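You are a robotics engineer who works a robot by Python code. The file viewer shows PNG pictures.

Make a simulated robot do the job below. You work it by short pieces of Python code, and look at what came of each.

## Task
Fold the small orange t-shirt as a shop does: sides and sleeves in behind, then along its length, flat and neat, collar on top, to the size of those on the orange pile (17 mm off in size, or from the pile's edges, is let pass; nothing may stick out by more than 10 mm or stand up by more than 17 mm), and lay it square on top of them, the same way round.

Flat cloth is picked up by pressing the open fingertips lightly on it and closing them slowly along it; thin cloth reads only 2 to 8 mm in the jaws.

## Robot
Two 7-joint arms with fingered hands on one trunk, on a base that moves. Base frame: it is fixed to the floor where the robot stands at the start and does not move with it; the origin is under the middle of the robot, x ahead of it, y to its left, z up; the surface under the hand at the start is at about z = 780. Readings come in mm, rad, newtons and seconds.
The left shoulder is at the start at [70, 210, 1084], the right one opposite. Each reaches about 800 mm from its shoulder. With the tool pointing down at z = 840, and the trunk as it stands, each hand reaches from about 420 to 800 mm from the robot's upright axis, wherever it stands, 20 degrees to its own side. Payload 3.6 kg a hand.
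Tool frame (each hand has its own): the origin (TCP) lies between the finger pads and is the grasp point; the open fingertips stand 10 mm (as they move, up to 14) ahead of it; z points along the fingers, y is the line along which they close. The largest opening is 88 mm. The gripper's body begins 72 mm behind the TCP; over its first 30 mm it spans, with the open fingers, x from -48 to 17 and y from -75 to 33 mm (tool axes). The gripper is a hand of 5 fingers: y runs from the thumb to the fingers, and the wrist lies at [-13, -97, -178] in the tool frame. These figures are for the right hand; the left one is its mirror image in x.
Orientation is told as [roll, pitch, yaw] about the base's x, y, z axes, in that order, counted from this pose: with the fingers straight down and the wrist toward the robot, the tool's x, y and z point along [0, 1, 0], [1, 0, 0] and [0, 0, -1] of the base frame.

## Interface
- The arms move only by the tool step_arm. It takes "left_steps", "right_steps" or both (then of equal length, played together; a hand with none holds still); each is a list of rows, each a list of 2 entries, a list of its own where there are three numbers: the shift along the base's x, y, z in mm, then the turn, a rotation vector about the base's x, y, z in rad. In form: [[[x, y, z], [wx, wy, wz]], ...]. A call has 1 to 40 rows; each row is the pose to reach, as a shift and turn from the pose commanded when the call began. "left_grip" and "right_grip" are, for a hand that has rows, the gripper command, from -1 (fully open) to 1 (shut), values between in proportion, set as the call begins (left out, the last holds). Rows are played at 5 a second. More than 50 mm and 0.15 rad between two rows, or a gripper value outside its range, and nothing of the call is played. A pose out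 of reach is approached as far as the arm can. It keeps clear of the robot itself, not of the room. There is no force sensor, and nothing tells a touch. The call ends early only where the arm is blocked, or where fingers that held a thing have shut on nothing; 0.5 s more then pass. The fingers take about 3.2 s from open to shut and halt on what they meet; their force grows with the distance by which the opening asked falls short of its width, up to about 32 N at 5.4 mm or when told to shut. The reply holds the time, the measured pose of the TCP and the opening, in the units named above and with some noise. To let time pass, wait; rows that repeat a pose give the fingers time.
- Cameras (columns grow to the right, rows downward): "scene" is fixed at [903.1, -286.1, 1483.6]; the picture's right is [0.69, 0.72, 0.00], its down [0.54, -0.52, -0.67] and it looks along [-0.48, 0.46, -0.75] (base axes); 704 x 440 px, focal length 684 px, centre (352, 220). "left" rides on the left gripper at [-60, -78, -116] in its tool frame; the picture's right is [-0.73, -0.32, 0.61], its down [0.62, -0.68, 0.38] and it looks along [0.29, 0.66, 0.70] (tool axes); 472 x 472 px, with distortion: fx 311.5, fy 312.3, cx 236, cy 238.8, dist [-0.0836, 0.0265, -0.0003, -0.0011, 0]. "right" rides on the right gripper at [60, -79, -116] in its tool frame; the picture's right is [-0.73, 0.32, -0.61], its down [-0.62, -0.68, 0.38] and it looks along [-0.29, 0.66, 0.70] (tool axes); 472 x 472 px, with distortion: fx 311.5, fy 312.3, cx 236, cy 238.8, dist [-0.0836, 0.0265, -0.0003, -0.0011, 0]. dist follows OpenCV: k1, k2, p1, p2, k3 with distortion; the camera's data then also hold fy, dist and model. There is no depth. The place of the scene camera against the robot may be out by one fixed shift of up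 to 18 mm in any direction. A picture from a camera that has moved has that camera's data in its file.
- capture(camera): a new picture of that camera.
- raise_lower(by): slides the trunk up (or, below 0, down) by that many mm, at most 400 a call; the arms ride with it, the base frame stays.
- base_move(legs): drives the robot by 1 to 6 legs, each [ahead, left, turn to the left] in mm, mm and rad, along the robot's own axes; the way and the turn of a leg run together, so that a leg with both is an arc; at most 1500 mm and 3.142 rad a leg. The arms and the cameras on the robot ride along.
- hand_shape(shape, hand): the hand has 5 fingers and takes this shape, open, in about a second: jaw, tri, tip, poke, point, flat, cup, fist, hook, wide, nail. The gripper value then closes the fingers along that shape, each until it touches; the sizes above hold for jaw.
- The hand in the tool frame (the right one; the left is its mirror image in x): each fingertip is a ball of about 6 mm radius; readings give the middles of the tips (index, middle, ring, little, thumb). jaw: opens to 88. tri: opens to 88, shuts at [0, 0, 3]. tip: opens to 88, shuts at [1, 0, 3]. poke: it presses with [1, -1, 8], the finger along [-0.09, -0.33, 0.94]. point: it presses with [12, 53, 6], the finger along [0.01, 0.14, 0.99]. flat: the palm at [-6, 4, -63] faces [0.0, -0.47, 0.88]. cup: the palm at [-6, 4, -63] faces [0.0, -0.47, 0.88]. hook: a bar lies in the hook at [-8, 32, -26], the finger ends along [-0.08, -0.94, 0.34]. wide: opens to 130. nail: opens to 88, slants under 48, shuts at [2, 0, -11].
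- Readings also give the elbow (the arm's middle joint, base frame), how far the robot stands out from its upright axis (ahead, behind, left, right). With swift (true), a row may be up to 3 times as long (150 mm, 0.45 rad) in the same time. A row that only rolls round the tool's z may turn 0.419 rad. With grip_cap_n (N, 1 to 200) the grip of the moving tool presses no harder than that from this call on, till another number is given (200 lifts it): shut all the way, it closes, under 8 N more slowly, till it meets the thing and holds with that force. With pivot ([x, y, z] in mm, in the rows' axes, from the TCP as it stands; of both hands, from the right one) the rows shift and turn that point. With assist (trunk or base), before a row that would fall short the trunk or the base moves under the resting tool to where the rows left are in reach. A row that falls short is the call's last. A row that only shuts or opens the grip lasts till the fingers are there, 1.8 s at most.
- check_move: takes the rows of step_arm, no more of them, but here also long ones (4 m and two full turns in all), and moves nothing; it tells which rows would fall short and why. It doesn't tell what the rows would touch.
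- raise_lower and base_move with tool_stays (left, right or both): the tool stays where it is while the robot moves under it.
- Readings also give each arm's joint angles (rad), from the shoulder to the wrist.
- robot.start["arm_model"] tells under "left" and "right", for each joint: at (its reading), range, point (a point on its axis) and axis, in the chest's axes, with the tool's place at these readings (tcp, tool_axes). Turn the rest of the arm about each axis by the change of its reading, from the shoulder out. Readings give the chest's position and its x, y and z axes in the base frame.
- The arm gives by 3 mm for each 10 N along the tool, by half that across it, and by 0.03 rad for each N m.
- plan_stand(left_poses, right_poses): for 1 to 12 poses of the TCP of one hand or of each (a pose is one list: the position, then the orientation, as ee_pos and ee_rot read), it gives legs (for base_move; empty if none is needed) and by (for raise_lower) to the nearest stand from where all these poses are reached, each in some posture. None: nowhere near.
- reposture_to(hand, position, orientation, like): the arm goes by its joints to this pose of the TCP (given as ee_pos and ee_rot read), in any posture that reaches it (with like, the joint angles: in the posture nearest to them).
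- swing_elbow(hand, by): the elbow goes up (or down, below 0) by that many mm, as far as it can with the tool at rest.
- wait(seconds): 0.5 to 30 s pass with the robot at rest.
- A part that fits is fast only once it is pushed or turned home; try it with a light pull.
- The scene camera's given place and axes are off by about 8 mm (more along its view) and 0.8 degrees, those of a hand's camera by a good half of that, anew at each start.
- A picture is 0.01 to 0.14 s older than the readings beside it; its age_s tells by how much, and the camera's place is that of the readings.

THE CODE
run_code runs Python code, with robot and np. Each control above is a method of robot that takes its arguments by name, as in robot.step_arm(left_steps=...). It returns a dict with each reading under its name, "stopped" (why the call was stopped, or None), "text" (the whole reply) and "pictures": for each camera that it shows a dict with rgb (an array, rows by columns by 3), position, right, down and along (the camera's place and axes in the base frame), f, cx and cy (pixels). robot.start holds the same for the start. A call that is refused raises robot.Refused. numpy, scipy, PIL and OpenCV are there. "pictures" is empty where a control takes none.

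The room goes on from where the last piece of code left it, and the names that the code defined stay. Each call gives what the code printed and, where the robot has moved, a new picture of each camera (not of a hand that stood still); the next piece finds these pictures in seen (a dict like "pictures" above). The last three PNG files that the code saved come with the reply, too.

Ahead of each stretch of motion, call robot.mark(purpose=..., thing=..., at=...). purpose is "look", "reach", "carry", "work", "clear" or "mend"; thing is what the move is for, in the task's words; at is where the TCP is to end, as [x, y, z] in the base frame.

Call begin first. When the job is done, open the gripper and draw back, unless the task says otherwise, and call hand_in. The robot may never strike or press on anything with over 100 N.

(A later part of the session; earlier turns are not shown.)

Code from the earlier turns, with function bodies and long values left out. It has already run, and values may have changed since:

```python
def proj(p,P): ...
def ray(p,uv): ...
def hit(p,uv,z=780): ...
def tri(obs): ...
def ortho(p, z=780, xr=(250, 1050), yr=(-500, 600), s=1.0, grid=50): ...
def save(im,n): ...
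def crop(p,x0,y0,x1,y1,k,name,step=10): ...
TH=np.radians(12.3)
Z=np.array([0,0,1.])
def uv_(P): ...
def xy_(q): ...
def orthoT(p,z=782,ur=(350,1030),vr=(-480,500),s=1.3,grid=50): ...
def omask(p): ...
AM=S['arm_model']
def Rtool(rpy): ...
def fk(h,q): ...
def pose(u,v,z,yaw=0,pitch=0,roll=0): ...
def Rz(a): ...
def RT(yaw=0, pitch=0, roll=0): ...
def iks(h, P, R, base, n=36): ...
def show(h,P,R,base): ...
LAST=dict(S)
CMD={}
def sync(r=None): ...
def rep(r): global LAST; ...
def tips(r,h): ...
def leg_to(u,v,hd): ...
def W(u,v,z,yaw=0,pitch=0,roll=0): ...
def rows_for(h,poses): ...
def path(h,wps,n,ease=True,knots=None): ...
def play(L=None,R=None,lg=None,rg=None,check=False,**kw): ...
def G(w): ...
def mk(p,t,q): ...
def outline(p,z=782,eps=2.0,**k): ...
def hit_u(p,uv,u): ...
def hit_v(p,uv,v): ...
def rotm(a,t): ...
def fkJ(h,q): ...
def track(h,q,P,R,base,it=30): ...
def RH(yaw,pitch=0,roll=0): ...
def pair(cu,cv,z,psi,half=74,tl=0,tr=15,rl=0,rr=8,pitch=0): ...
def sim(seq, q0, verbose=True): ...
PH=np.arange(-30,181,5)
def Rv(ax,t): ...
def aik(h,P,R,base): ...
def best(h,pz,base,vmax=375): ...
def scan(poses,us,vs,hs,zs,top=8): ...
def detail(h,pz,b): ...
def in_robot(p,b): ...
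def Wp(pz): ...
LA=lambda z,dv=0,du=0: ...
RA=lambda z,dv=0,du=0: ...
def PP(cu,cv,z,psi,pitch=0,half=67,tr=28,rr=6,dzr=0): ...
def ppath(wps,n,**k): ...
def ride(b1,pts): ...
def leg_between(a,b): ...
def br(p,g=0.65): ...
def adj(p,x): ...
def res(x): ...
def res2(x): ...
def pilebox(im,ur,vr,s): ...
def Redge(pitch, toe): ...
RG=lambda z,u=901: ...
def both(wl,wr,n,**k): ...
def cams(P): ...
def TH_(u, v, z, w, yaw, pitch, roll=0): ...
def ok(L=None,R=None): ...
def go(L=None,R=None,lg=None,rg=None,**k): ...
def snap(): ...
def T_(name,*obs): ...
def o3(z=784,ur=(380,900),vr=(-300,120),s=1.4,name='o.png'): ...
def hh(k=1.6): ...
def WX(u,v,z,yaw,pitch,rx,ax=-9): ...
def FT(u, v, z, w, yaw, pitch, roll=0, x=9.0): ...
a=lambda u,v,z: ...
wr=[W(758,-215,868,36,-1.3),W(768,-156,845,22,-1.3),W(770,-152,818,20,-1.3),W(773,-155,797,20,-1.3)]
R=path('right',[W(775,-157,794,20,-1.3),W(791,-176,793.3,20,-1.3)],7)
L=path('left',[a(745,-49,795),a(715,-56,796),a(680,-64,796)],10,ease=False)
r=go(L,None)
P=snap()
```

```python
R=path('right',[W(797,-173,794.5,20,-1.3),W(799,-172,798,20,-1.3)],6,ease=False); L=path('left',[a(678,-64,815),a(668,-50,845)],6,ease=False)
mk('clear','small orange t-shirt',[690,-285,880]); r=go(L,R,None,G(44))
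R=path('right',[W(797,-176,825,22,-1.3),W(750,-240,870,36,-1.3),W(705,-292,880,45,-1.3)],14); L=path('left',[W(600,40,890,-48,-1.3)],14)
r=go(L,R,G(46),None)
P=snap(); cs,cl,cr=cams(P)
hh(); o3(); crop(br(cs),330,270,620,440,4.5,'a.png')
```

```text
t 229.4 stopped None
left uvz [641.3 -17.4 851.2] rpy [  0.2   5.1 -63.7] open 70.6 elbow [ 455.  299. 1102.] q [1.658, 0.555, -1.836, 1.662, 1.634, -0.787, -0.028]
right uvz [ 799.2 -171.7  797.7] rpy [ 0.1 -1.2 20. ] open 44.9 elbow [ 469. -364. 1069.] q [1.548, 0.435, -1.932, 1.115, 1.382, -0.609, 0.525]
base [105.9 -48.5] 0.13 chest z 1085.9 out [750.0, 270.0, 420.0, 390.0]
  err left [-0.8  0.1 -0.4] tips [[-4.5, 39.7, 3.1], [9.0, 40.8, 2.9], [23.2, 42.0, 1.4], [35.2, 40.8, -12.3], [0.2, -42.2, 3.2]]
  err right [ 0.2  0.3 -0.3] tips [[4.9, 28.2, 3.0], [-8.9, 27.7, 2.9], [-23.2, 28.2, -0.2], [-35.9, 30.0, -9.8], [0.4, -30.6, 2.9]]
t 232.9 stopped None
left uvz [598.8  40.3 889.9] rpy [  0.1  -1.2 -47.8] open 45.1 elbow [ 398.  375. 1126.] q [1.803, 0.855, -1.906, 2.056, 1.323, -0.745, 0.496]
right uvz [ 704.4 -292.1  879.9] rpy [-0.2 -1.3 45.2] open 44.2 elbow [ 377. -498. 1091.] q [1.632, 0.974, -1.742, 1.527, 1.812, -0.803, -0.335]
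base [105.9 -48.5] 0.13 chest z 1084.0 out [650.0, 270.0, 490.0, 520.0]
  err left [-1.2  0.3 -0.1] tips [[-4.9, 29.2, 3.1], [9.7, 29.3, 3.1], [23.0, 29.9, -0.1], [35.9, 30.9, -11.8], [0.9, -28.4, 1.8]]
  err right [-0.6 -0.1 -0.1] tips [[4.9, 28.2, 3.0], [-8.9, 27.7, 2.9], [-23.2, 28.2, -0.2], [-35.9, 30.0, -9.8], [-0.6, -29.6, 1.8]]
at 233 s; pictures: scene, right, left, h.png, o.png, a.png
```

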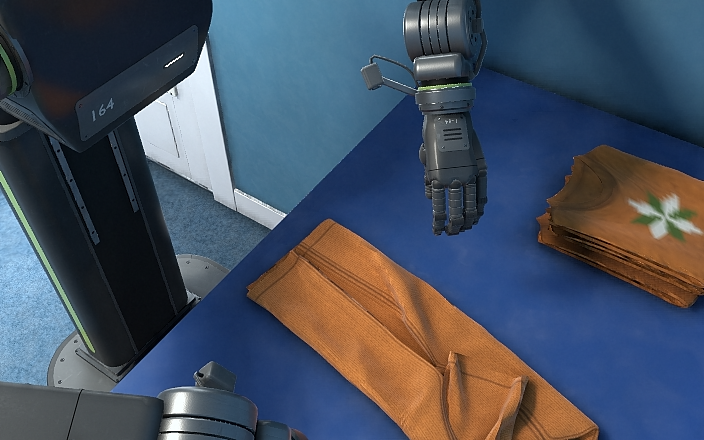

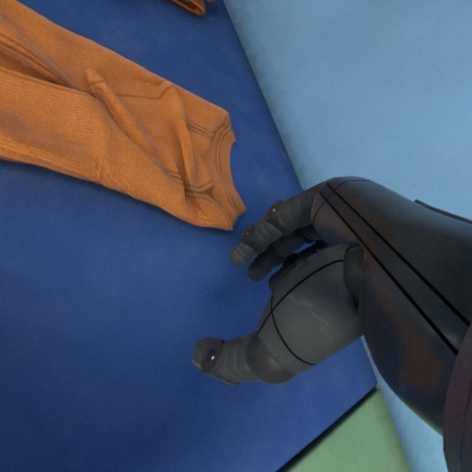

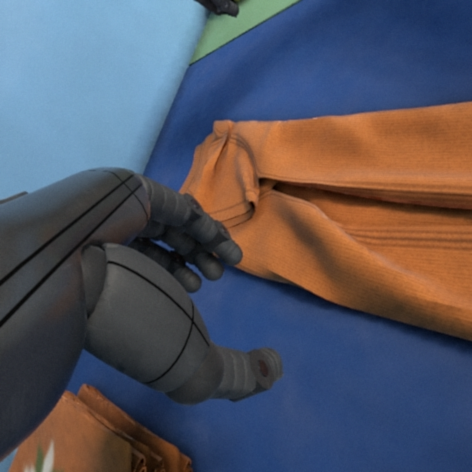

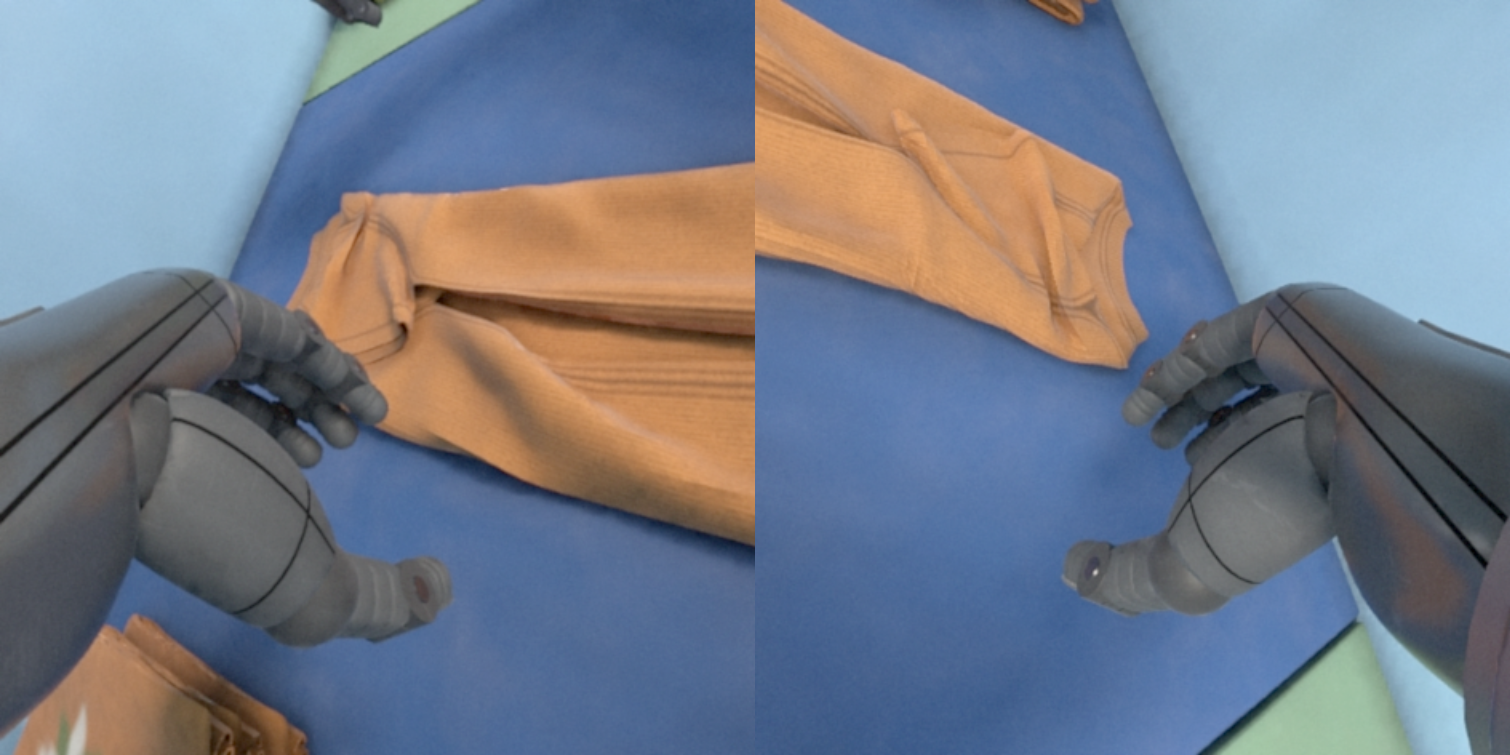

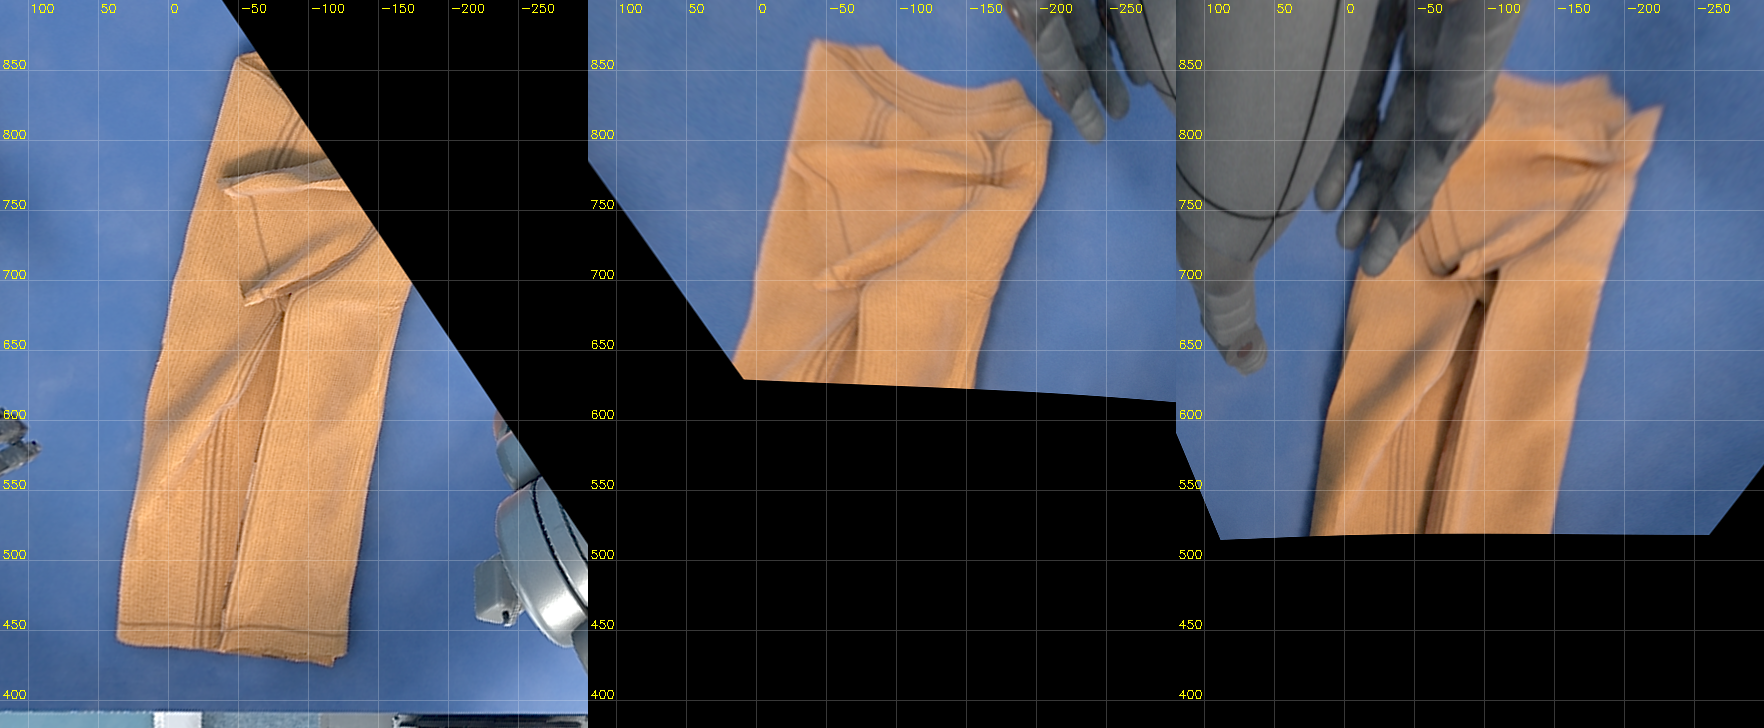

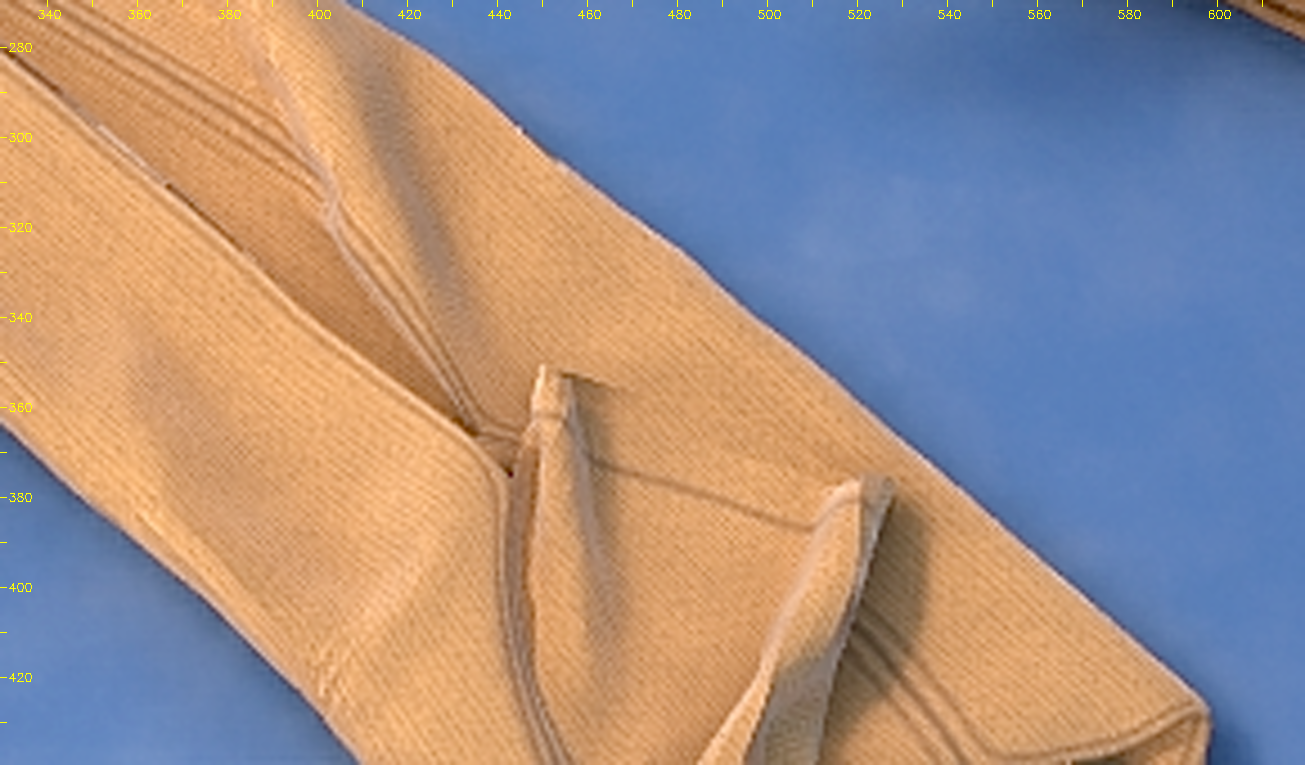

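```python
crop(br(cr),40,30,270,250,4.5,'b.png'); crop(br(cl),160,100,472,350,4,'c.png')
T_('top ridge',(cr,(172,85)),(cs,(521,377)))
T_('under',(cr,(89,69)),(cs,(451,351)),(cl,(253,202)))
T_('lflap',(cs,(403,315)),(cl,(316,209)))
T_('lsh',(cr,(228,113)),(cs,(596,425)))
T_('rsh',(cr,(233,229)),(cl,(215,122)))
```

```text
top ridge [768.4 -57.7 809.6] [[-0.8, -2.1], [0.2, 2.0]]
under [687.3 -67.5 804.8] [[-0.1, -0.8], [-0.2, 0.6], [-0.1, 0.2]]
lflap [618.  -54.9 805.7] [[1.1, -0.2], [1.4, -0.9]]
lsh [856.6 -56.5 795.8] [[-0.3, -1.1], [0.0, 1.4]]
rsh [ 808.6 -213.   791.1] [[0.6, -0.3], [0.4, 0.1]]
at 233 s; pictures: b.png, c.png
```

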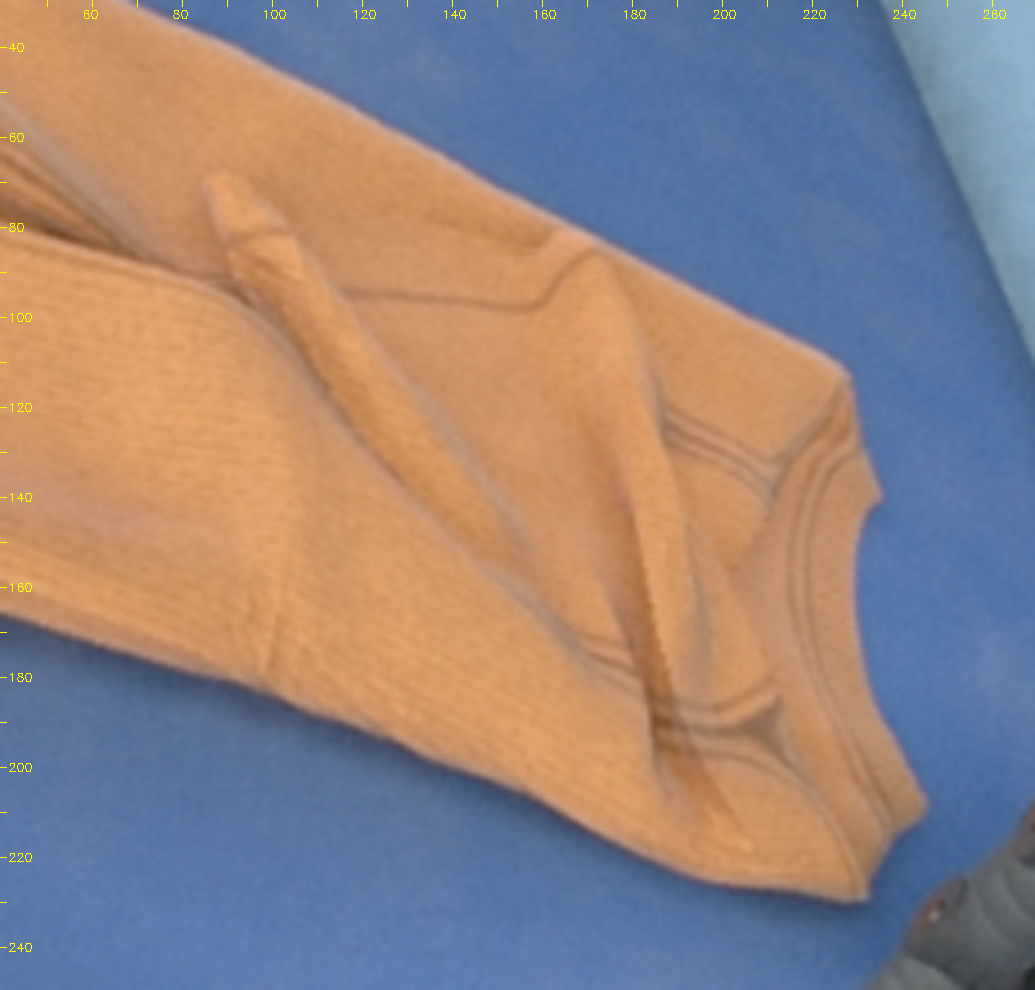

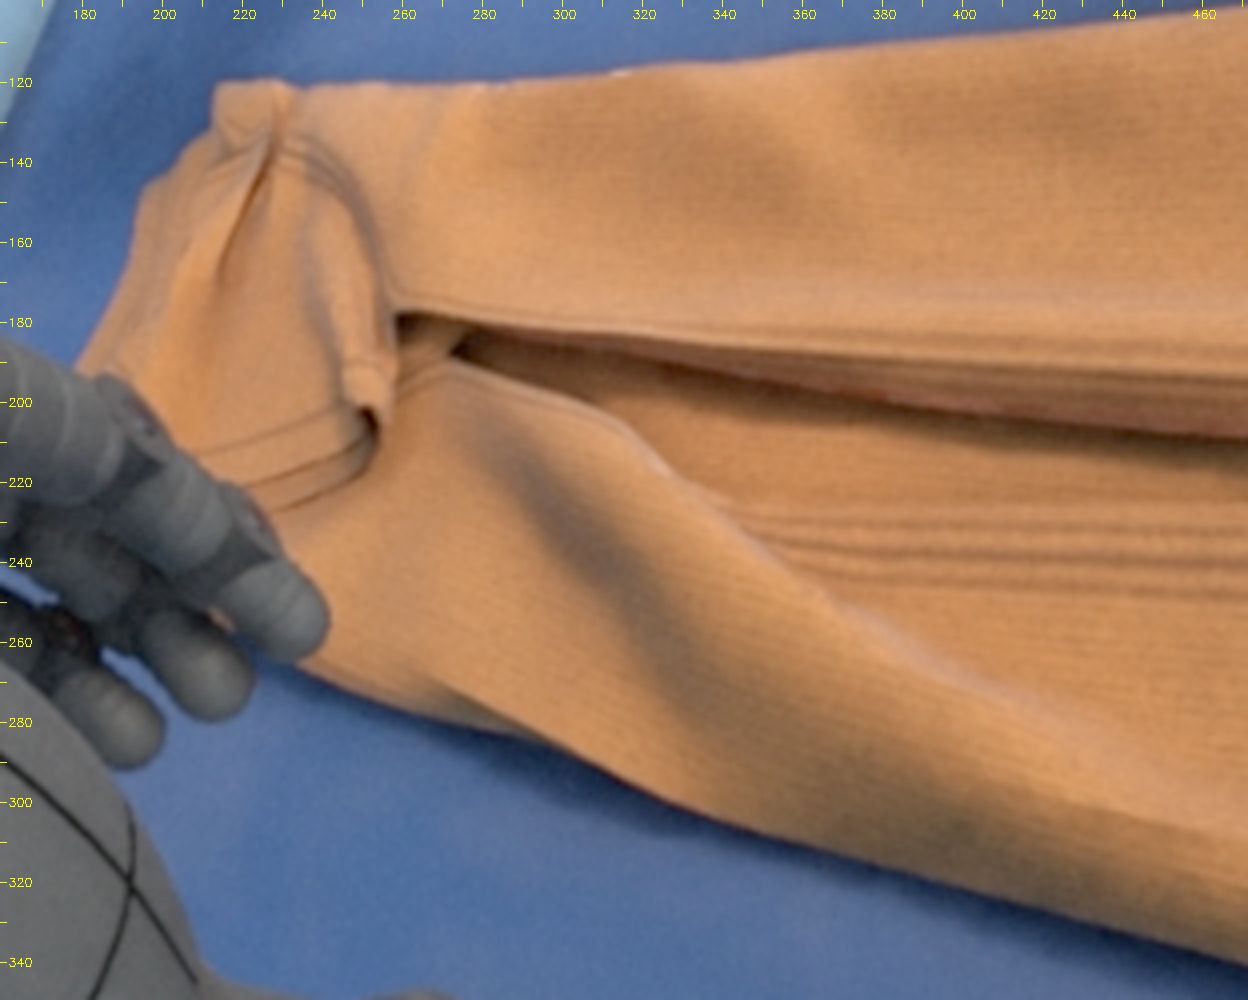

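```python
def QP(cu,cv,z,psi,pitch=-1.3,half=63.5,toe=5,roll=9):
    l=np.array([-np.sin(np.radians(psi)),np.cos(np.radians(psi))])
    return ((np.array([cu+half*l[0],cv+half*l[1],z]),RT(psi-toe,pitch,-roll)),(np.array([cu-half*l[0],cv-half*l[1],z]),RT(psi+toe,pitch,roll)))
def Q2W(q): return (xy_(q[0]),Rz(TH)@q[1])
def sc(h,pz,b,rng=(85,125)):
    o=aik(h,pz[0],pz[1],b)
    if o is None: return None
    m=np.maximum(o[1],o[3]); i=(PH>=rng[0])&(PH<=rng[1])
    return round(float(m[i].max()),2),int(PH[i][m[i].argmax()]),int(o[5]),int(o[4][i,1].max())
print(AM['right']['range'])
K={'K1':QP(458,-47,792,-5),'K2':QP(452,-20,815,-16),'K3':QP(559,-51,945,-16)}
K2_={'K4':QP(713,-96,945,-16),'K5':QP(825,-129,800,-16)}
for b in [(-25,-20,0),(-25,-20,-10),(-25,20,-16),(-60,20,-10),(-60,60,-16),(-60,40,-5),(-90,60,-10)]:
    print(b)
    for k,q in K.items(): print('  ',k,sc('left',q[0],b+(1083,)),sc('right',q[1],b+(1083,)))
    b2=(b[0]+190*.96,b[1]-190*.28,b[2],1083)
    for k,q in K2_.items(): print('  ',k,sc('left',q[0],b2),sc('right',q[1],b2))
q=K['K1']; c=[p+Rm@np.array([s*60,-78,-116]) for (p,Rm),s in zip(q,(-1,1))]; print(c,np.linalg.norm(c[0]-c[1]))
```

```text
[[-1.15192, 2.96706], [-0.40143, 2.56563], [-2.56563, 2.56563], [0.03491, 2.51327], [-2.86234, 2.86234], [-1.41372, 1.41372], [-3.00197, 3.00197]]
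(-25, -20, 0)
   K1 (0.47, 110, 368, 352) (0.38, 110, 340, -370)
   K2 (0.5, 95, 368, 381) (0.25, 125, 327, -330)
   K3 (0.63, 110, 467, 318) (0.42, 120, 405, -357)
   K4 (0.61, 110, 438, 285) (0.38, 120, 380, -413)
   K5 (0.6, 85, 564, 169) (0.56, 110, 494, -380)
(-25, -20, -10)
   K1 (0.35, 105, 332, 357) (0.45, 110, 377, -366)
   K2 (0.35, 85, 332, 388) (0.33, 125, 363, -331)
   K3 (0.56, 105, 429, 332) (0.46, 120, 443, -346)
   K4 (0.55, 105, 400, 296) (0.46, 125, 418, -403)
   K5 (0.76, 100, 527, 202) (0.59, 105, 531, -360)
(-25, 20, -16)
   K1 (0.32, 110, 325, 363) (0.5, 110, 391, -353)
   K2 (0.3, 85, 320, 399) (0.4, 120, 372, -323)
   K3 (0.52, 105, 417, 347) (0.52, 120, 459, -323)
   K4 (0.5, 105, 388, 310) (0.49, 120, 432, -383)
   K5 (0.73, 100, 515, 223) (0.54, 90, 549, -329)
(-60, 20, -10)
   K1 (0.46, 110, 377, 356) (0.52, 105, 402, -349)
   K2 (0.52, 100, 373, 388) (0.38, 115, 383, -320)
   K3 (0.58, 110, 473, 324) (0.49, 120, 470, -316)
   K4 (0.56, 110, 444, 291) (0.49, 120, 443, -377)
   K5 (0.7, 95, 570, 171) (0.6, 95, 561, -317)
(-60, 60, -16)
   K1 (0.39, 110, 371, 361) (0.61, 105, 422, -329)
   K2 (0.48, 105, 364, 397) (0.46, 115, 397, -306)
   K3 (0.56, 110, 463, 339) (0.54, 115, 489, -288)
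   K4 (0.54, 110, 434, 305) (0.5, 115, 462, -352)
   K5 (0.75, 100, 560, 197) (0.46, 85, 582, -272)
(-60, 40, -5)
   K1 (0.47, 110, 403, 355) (0.53, 105, 382, -348)
   K2 (0.59, 105, 398, 388) (0.37, 115, 360, -320)
   K3 (0.62, 110, 498, 319) (0.48, 115, 449, -316)
   K4 (0.6, 110, 469, 288) (0.45, 115, 421, -376)
   K5 (0.4, 85, 595, 134) (0.67, 105, 541, -325)
(-90, 60, -10)
   K1 (0.49, 110, 419, 353) (0.61, 105, 428, -326)
   K2 (0.61, 105, 413, 386) (0.44, 115, 403, -304)
   K3 (0.61, 110, 514, 312) (0.54, 115, 496, -283)
   K4 (0.6, 110, 484, 284) (0.51, 115, 468, -347)
   K5 None (0.52, 90, 589, -259)
[array([376.8300787 , -10.20249344, 914.15639778]), array([371.67341223, -69.14346084, 914.15639778])] 59.16611231951342
at 233 s; pictures: none, as the robot has not moved
```

```python
ride((-50,10,-8),[uv_(LAST['left_elbow']),uv_(LAST['left_ee_pos']),uv_(LAST['right_ee_pos'])])
mk('reach','small orange t-shirt',[464,16,792])
r=robot.base_move(legs=[leg_to(-50,10,-8)]); rep(r); sync()
P=snap(); cs,cl,cr=cams(P)
hh(); o3(784,(380,640),(-200,100),2.1)
```

```text
0.0 [106. -48.] 0 [[398.0, 375.0], [599.0, 40.0], [704.0, -292.0]]
0.2 [ 74. -39.] -1 [[378.0, 376.0], [569.0, 36.0], [665.0, -299.0]]
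0.4 [ 43. -28.] -3 [[358.0, 378.0], [540.0, 33.0], [626.0, -305.0]]
0.6 [ 11. -16.] -5 [[338.0, 381.0], [510.0, 30.0], [587.0, -310.0]]
0.8 [-20.  -3.] -6 [[319.0, 384.0], [480.0, 29.0], [547.0, -313.0]]
1.0 [-50.  10.] -8 [[299.0, 388.0], [451.0, 28.0], [508.0, -316.0]]
t 235.1 stopped None
left uvz [452.1  27.3 889.8] rpy [  0.1  -1.2 -56.1] open 45.1 elbow [ 301.  387. 1126.] q [1.803, 0.853, -1.904, 2.053, 1.326, -0.745, 0.492]
right uvz [ 508.  -316.1  879.5] rpy [-0.2 -1.3 36.9] open 44.2 elbow [ 154. -472. 1091.] q [1.632, 0.974, -1.744, 1.525, 1.812, -0.803, -0.335]
base [-46.9   7.4] -8.06 chest z 1084.0 out [650.0, 270.0, 490.0, 520.0]
at 235 s; pictures: scene, right, left, h.png, o.png
```

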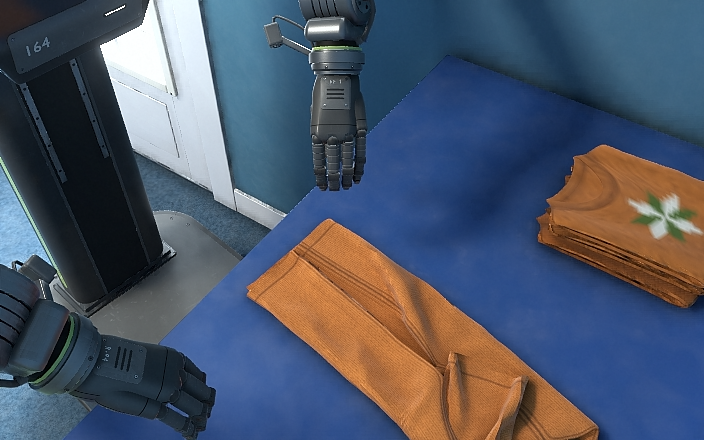

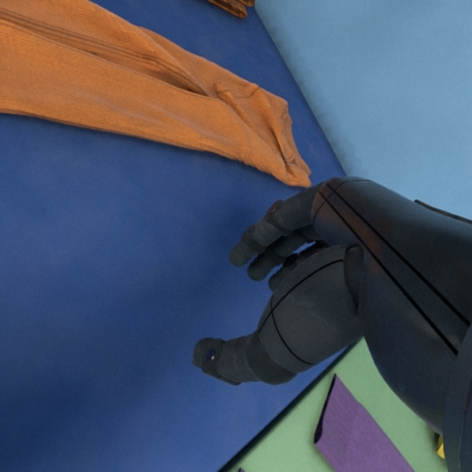

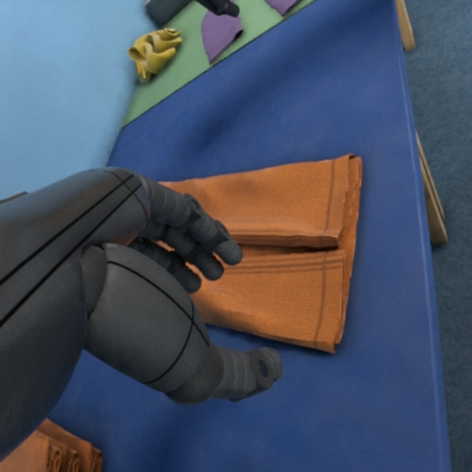

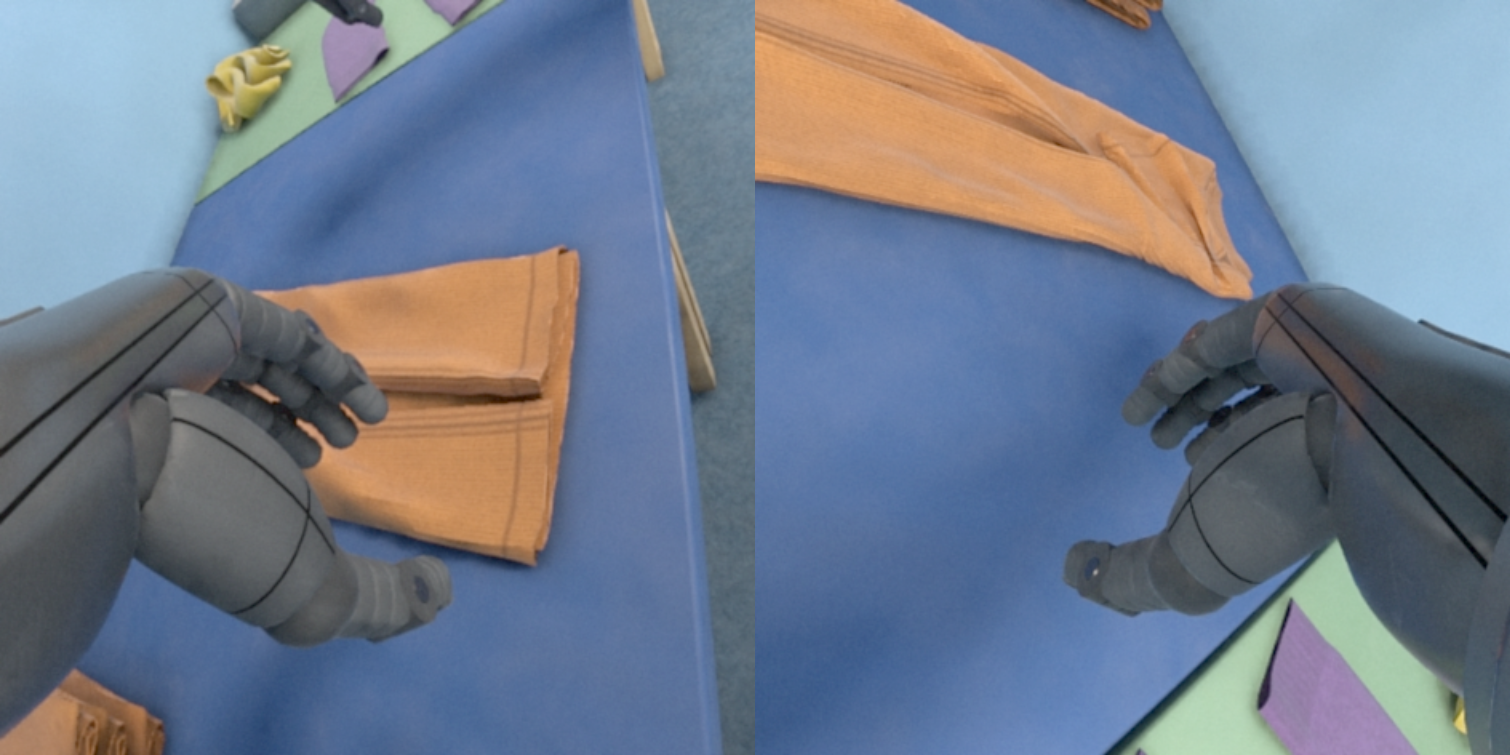

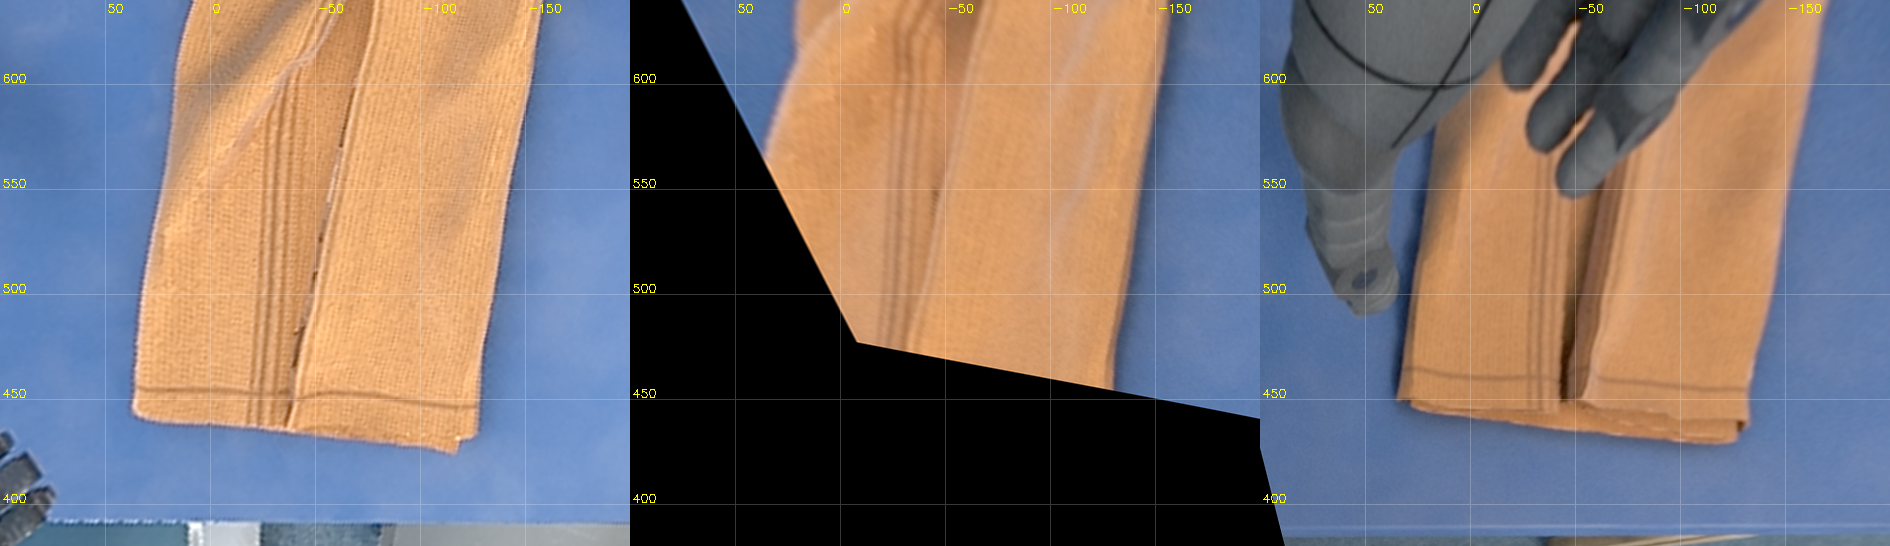

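```python
q=lambda *a,**k: [Q2W(x) for x in QP(*a,**k)]
A=q(440,-46.5,850,-5,-7); B=q(445.5,-47,812,-5,-7); Cc=q(445.5,-47,789.6,-5,-7)
wl=[W(443,24,872,-28,-4,-5),A[0],B[0],Cc[0]]
wr=[W(462,-190,874,12,-4,6),A[1],B[1],Cc[1]]
kn=np.array([0,.36,.62,.82,1])
L=path('left',wl,20,knots=kn); R=path('right',wr,20,knots=kn)
r=go(L,R,G(28),G(28))
P=snap(); cs,cl,cr=cams(P); print(tips(r,'left').round(1)); print(tips(r,'right').round(1))
hh()
```

```text
t 239.8 stopped None
left uvz [449.6  16.4 792.6] rpy [ -9.2  -6.9 -10. ] open 29.2 elbow [ 322.  355. 1043.] q [1.44, 0.731, -1.887, 2.131, 0.442, -1.145, 1.775]
right uvz [ 438.7 -109.3  792.6] rpy [ 8.9 -7.   0.1] open 27.0 elbow [ 219. -412. 1035.] q [1.407, 0.67, -1.834, 2.065, 0.469, -1.08, 1.658]
base [-46.9   7.4] -8.06 chest z 1084.4 out [550.0, 270.0, 460.0, 450.0]
  err left [-1.4  0.1  3. ] tips [[-5.2, 19.8, 3.7], [9.9, 19.9, 3.2], [22.8, 21.0, 0.3], [36.2, 21.8, -11.3], [0.0, -20.5, 1.9]]
  err right [-1.3  1.   3. ] tips [[5.1, 20.0, 4.6], [-9.0, 19.9, 2.9], [-22.3, 20.2, 0.2], [-36.4, 21.4, -9.9], [-0.2, -19.3, 3.4]]
[[468.3   7.3 792.2]
 [471.2  22.  790.3]
 [474.5  34.8 791.2]
 [476.8  49.7 800.5]
 [429.7  19.6 788.3]]
[[ 459.  -103.5  791.3]
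 [ 459.  -117.7  790.8]
 [ 459.2 -131.2  791.4]
 [ 459.5 -146.7  799.3]
 [ 419.9 -109.   786.9]]
at 240 s; pictures: scene, right, left, h.png
```

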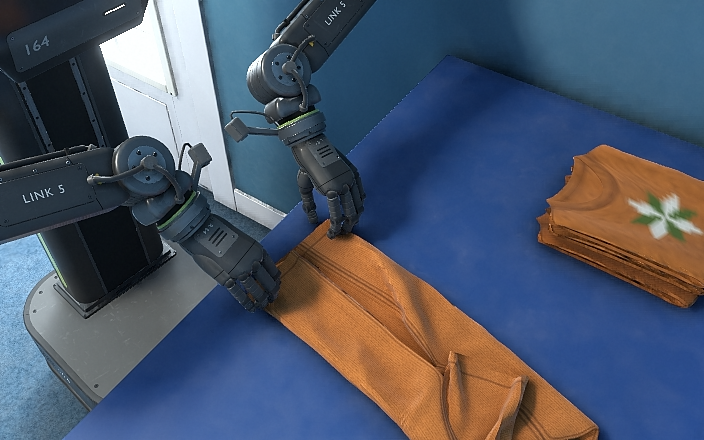

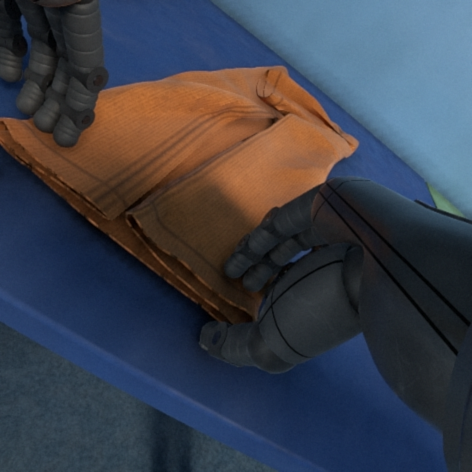

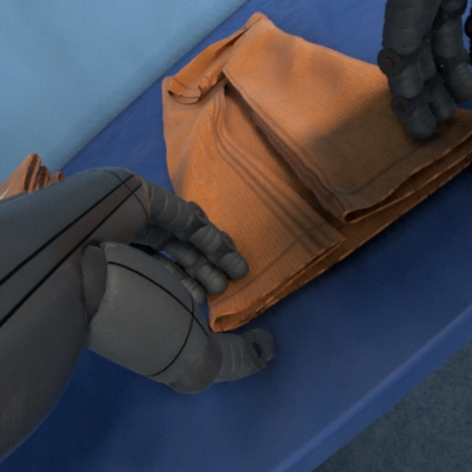

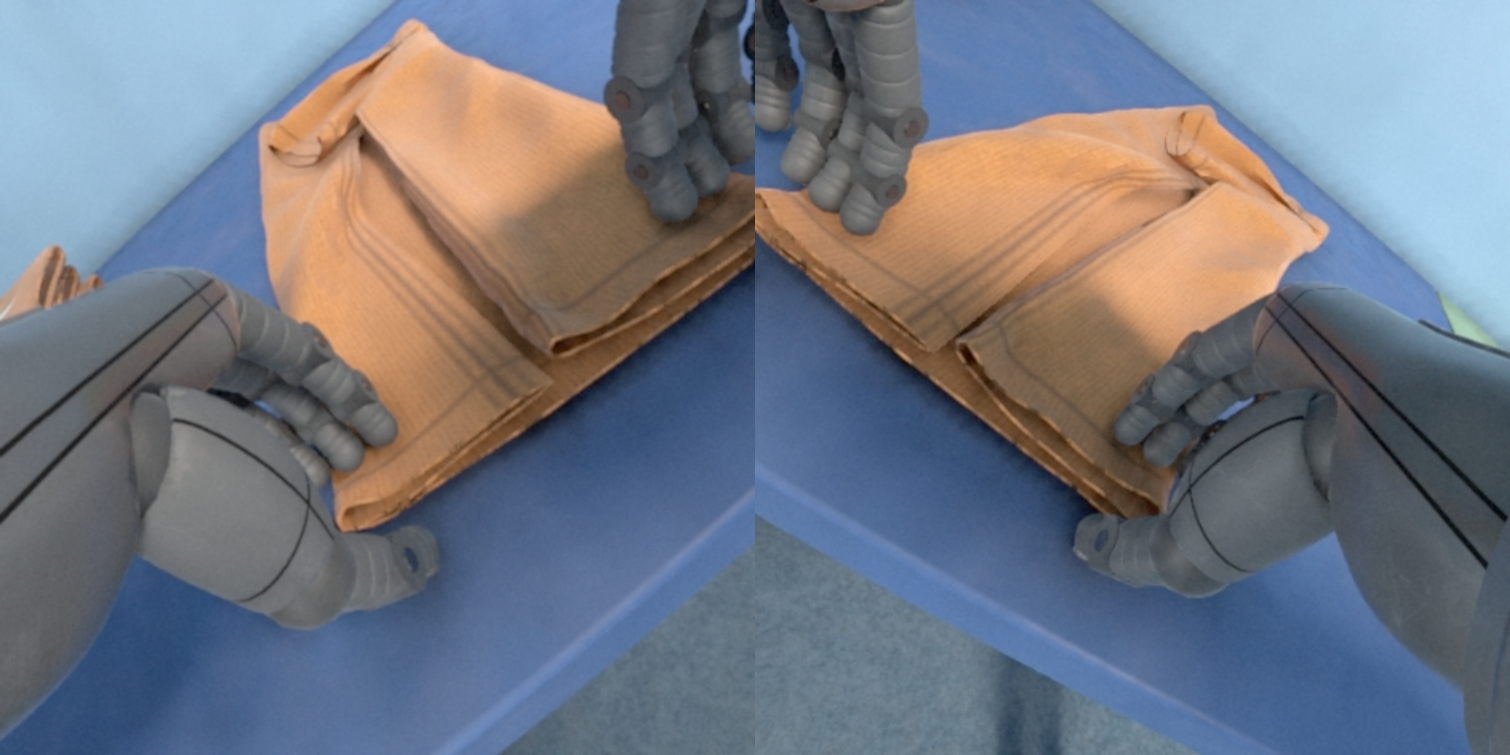

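```python
def pivot_close(h,yaw,roll,p0,p1,s0,s1,n,sign=1,dz=0):
    Pc,Rc=CMD[h]; Rt=Rz(-TH)@Rc; f=uv_(Pc)+Rt@np.array([0,sign*s0,3.0]); out=[]
    for i in range(n):
        s=max(s1,s0-2.75*(i+1)); pit=p0+(p1-p0)*min(1,(i+1.5)/6)
        Rm=RT(yaw,pit,roll); out.append((xy_(f+Z*dz*min(1,(i+1)/4)-Rm@np.array([0,sign*s,3.0])),Rz(TH)@Rm))
    return out
L=pivot_close('left',-10,-9,-7,-19,20,5,9,dz=0.5); R=pivot_close('right',0,9,-7,-17,20,5,9,dz=0.5)
print(uv_(L[-1][0]),uv_(R[-1][0]))
r=go(L,R,1,1)
P=snap(); cs,cl,cr=cams(P); print(tips(r,'left').round(1)); print(tips(r,'right').round(1))
hh()
```

```text
[465.33355926  13.73703393 790.77020033] [ 454.52980001 -110.25836333  790.96814273]
t 242.1 stopped None
left uvz [464.7  13.8 794.1] rpy [ -9.  -19.1 -10.2] open 0.0 elbow [ 317.  357. 1023.] q [1.354, 0.735, -1.895, 2.143, 0.113, -1.199, 1.866]
right uvz [ 453.6 -109.   793.8] rpy [  9.1 -17.2   0.1] open 0.0 elbow [ 213. -413. 1016.] q [1.328, 0.681, -1.826, 2.073, 0.188, -1.094, 1.742]
base [-46.8   7.3] -8.06 chest z 1084.3 out [540.0, 270.0, 460.0, 450.0]
  err left [-0.6  0.1  3.3] tips [[-6.4, 3.0, 4.0], [9.7, -2.1, 2.4], [23.1, -0.9, 0.8], [34.4, 0.2, -9.9], [-1.7, -9.2, 3.5]]
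  err right [-0.9  1.2  2.8] tips [[5.6, 2.5, 3.6], [-9.1, 4.2, 4.1], [-22.6, -0.5, 1.0], [-35.9, 0.5, -10.1], [1.9, -7.5, 3.2]]
[[467.2   6.3 792.3]
 [465.6  23.  789.7]
 [469.3  36.  789.6]
 [469.8  49.  798.3]
 [456.8  13.  788.1]]
[[ 456.8 -102.9  792. ]
 [ 459.2 -117.4  789.8]
 [ 454.5 -131.2  789.3]
 [ 452.8 -146.1  798. ]
 [ 447.3 -106.7  788.9]]
at 242 s; pictures: scene, right, left, h.png
```

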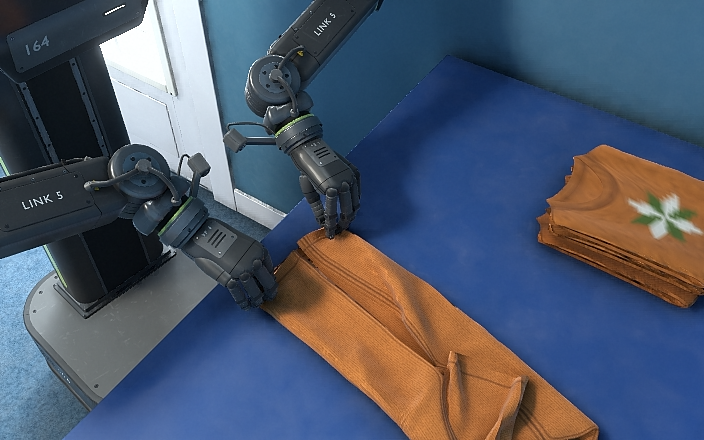

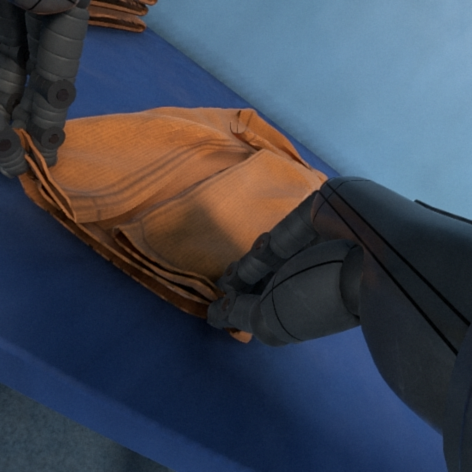

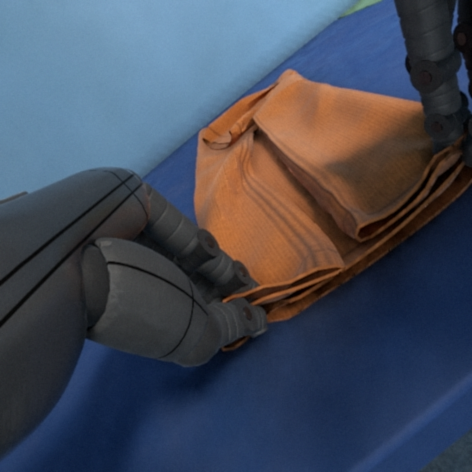

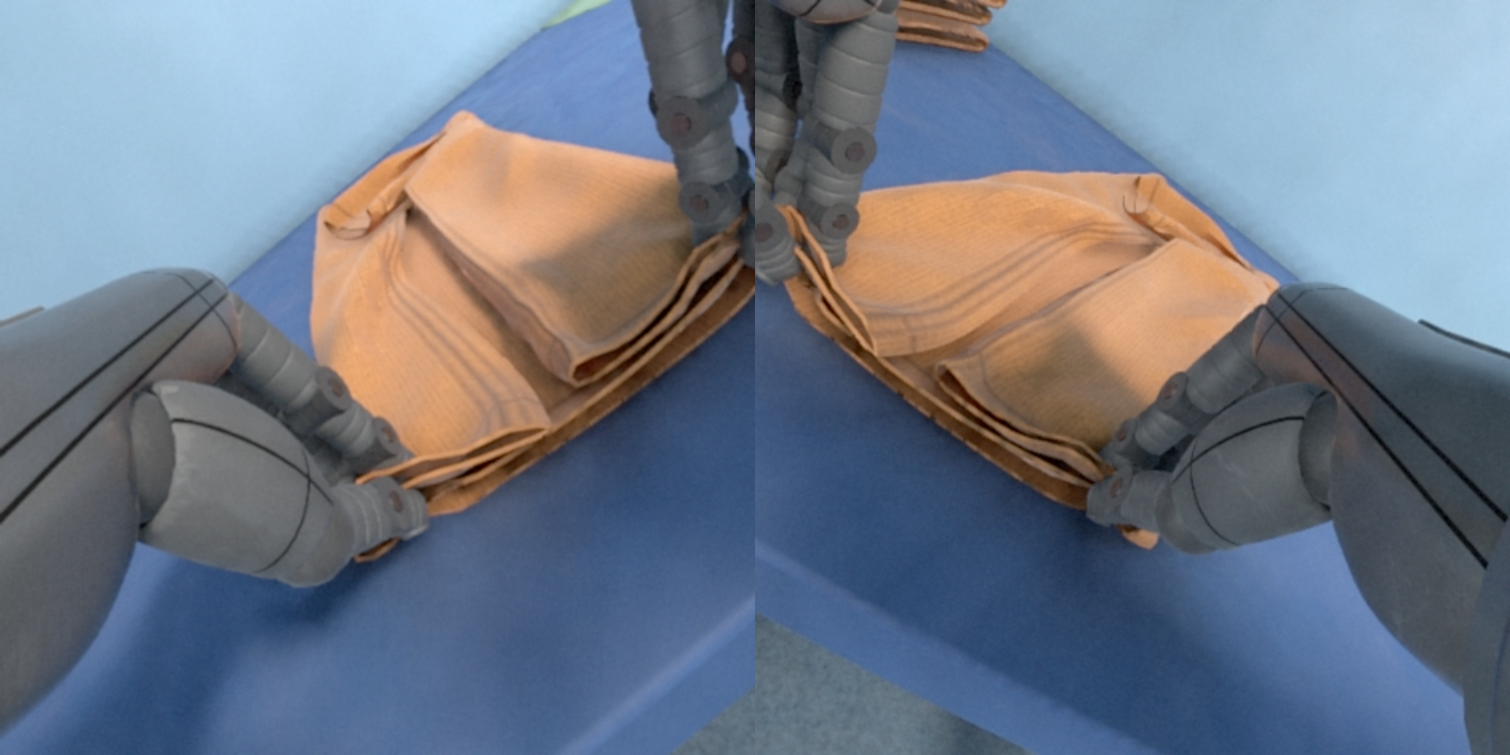

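```python
q=lambda *a,**k: [Q2W(x) for x in QP(*a,**{'half':62.3,**k})]
A=q(458,-45,805,-6,-18); B=q(448,-19,812,-16,-18)
L=path('left',[A[0],B[0]],10,knots=np.array([0,.3,1])); R=path('right',[A[1],B[1]],10,knots=np.array([0,.3,1]))
mk('work','small orange t-shirt',[465,41,812]); r=go(L,R)
P=snap(); cs,cl,cr=cams(P); print(tips(r,'left').round(1)); print(tips(r,'right').round(1))
hh(); save(orthoT(br(cs),784,(380,900),(-300,120),1.9),'o.png')
```

```text
t 245.1 stopped None
left uvz [464.7  42.1 812.7] rpy [ -9.  -18.  -20.7] open 0.0 elbow [ 291.  401. 1050.] q [1.468, 0.911, -1.943, 2.197, 0.183, -0.911, 1.709]
right uvz [430.4 -77.8 812.7] rpy [  8.7 -17.8 -10.8] open 0.0 elbow [ 266. -352. 1079.] q [1.609, 0.421, -2.089, 2.154, 0.328, -1.412, 2.166]
base [-46.9   7.4] -8.06 chest z 1082.2 out [530.0, 270.0, 510.0, 380.0]
  err left [-0.4  1.2  0.7] tips [[-4.3, 4.4, 4.2], [7.7, -2.1, 4.6], [23.1, -0.9, 0.8], [34.4, 0.2, -9.9], [-1.6, -7.9, 2.7]]
  err right [-0.4  1.1  0.7] tips [[4.5, 2.7, 4.0], [-8.4, 3.7, 3.8], [-22.6, -0.5, 1.0], [-35.9, 0.5, -10.1], [0.8, -6.1, 3.1]]
[[467.9  35.6 810.8]
 [467.   48.6 806.6]
 [473.2  63.1 808.2]
 [476.2  75.7 816.9]
 [457.7  42.6 808. ]]
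[[ 434.9  -73.5  810.4]
 [ 433.9  -86.3  809. ]
 [ 427.1  -99.7  808.3]
 [ 422.6 -114.   817.2]
 [ 425.8  -75.6  808. ]]
at 245 s; pictures: scene, right, left, h.png, o.png
```

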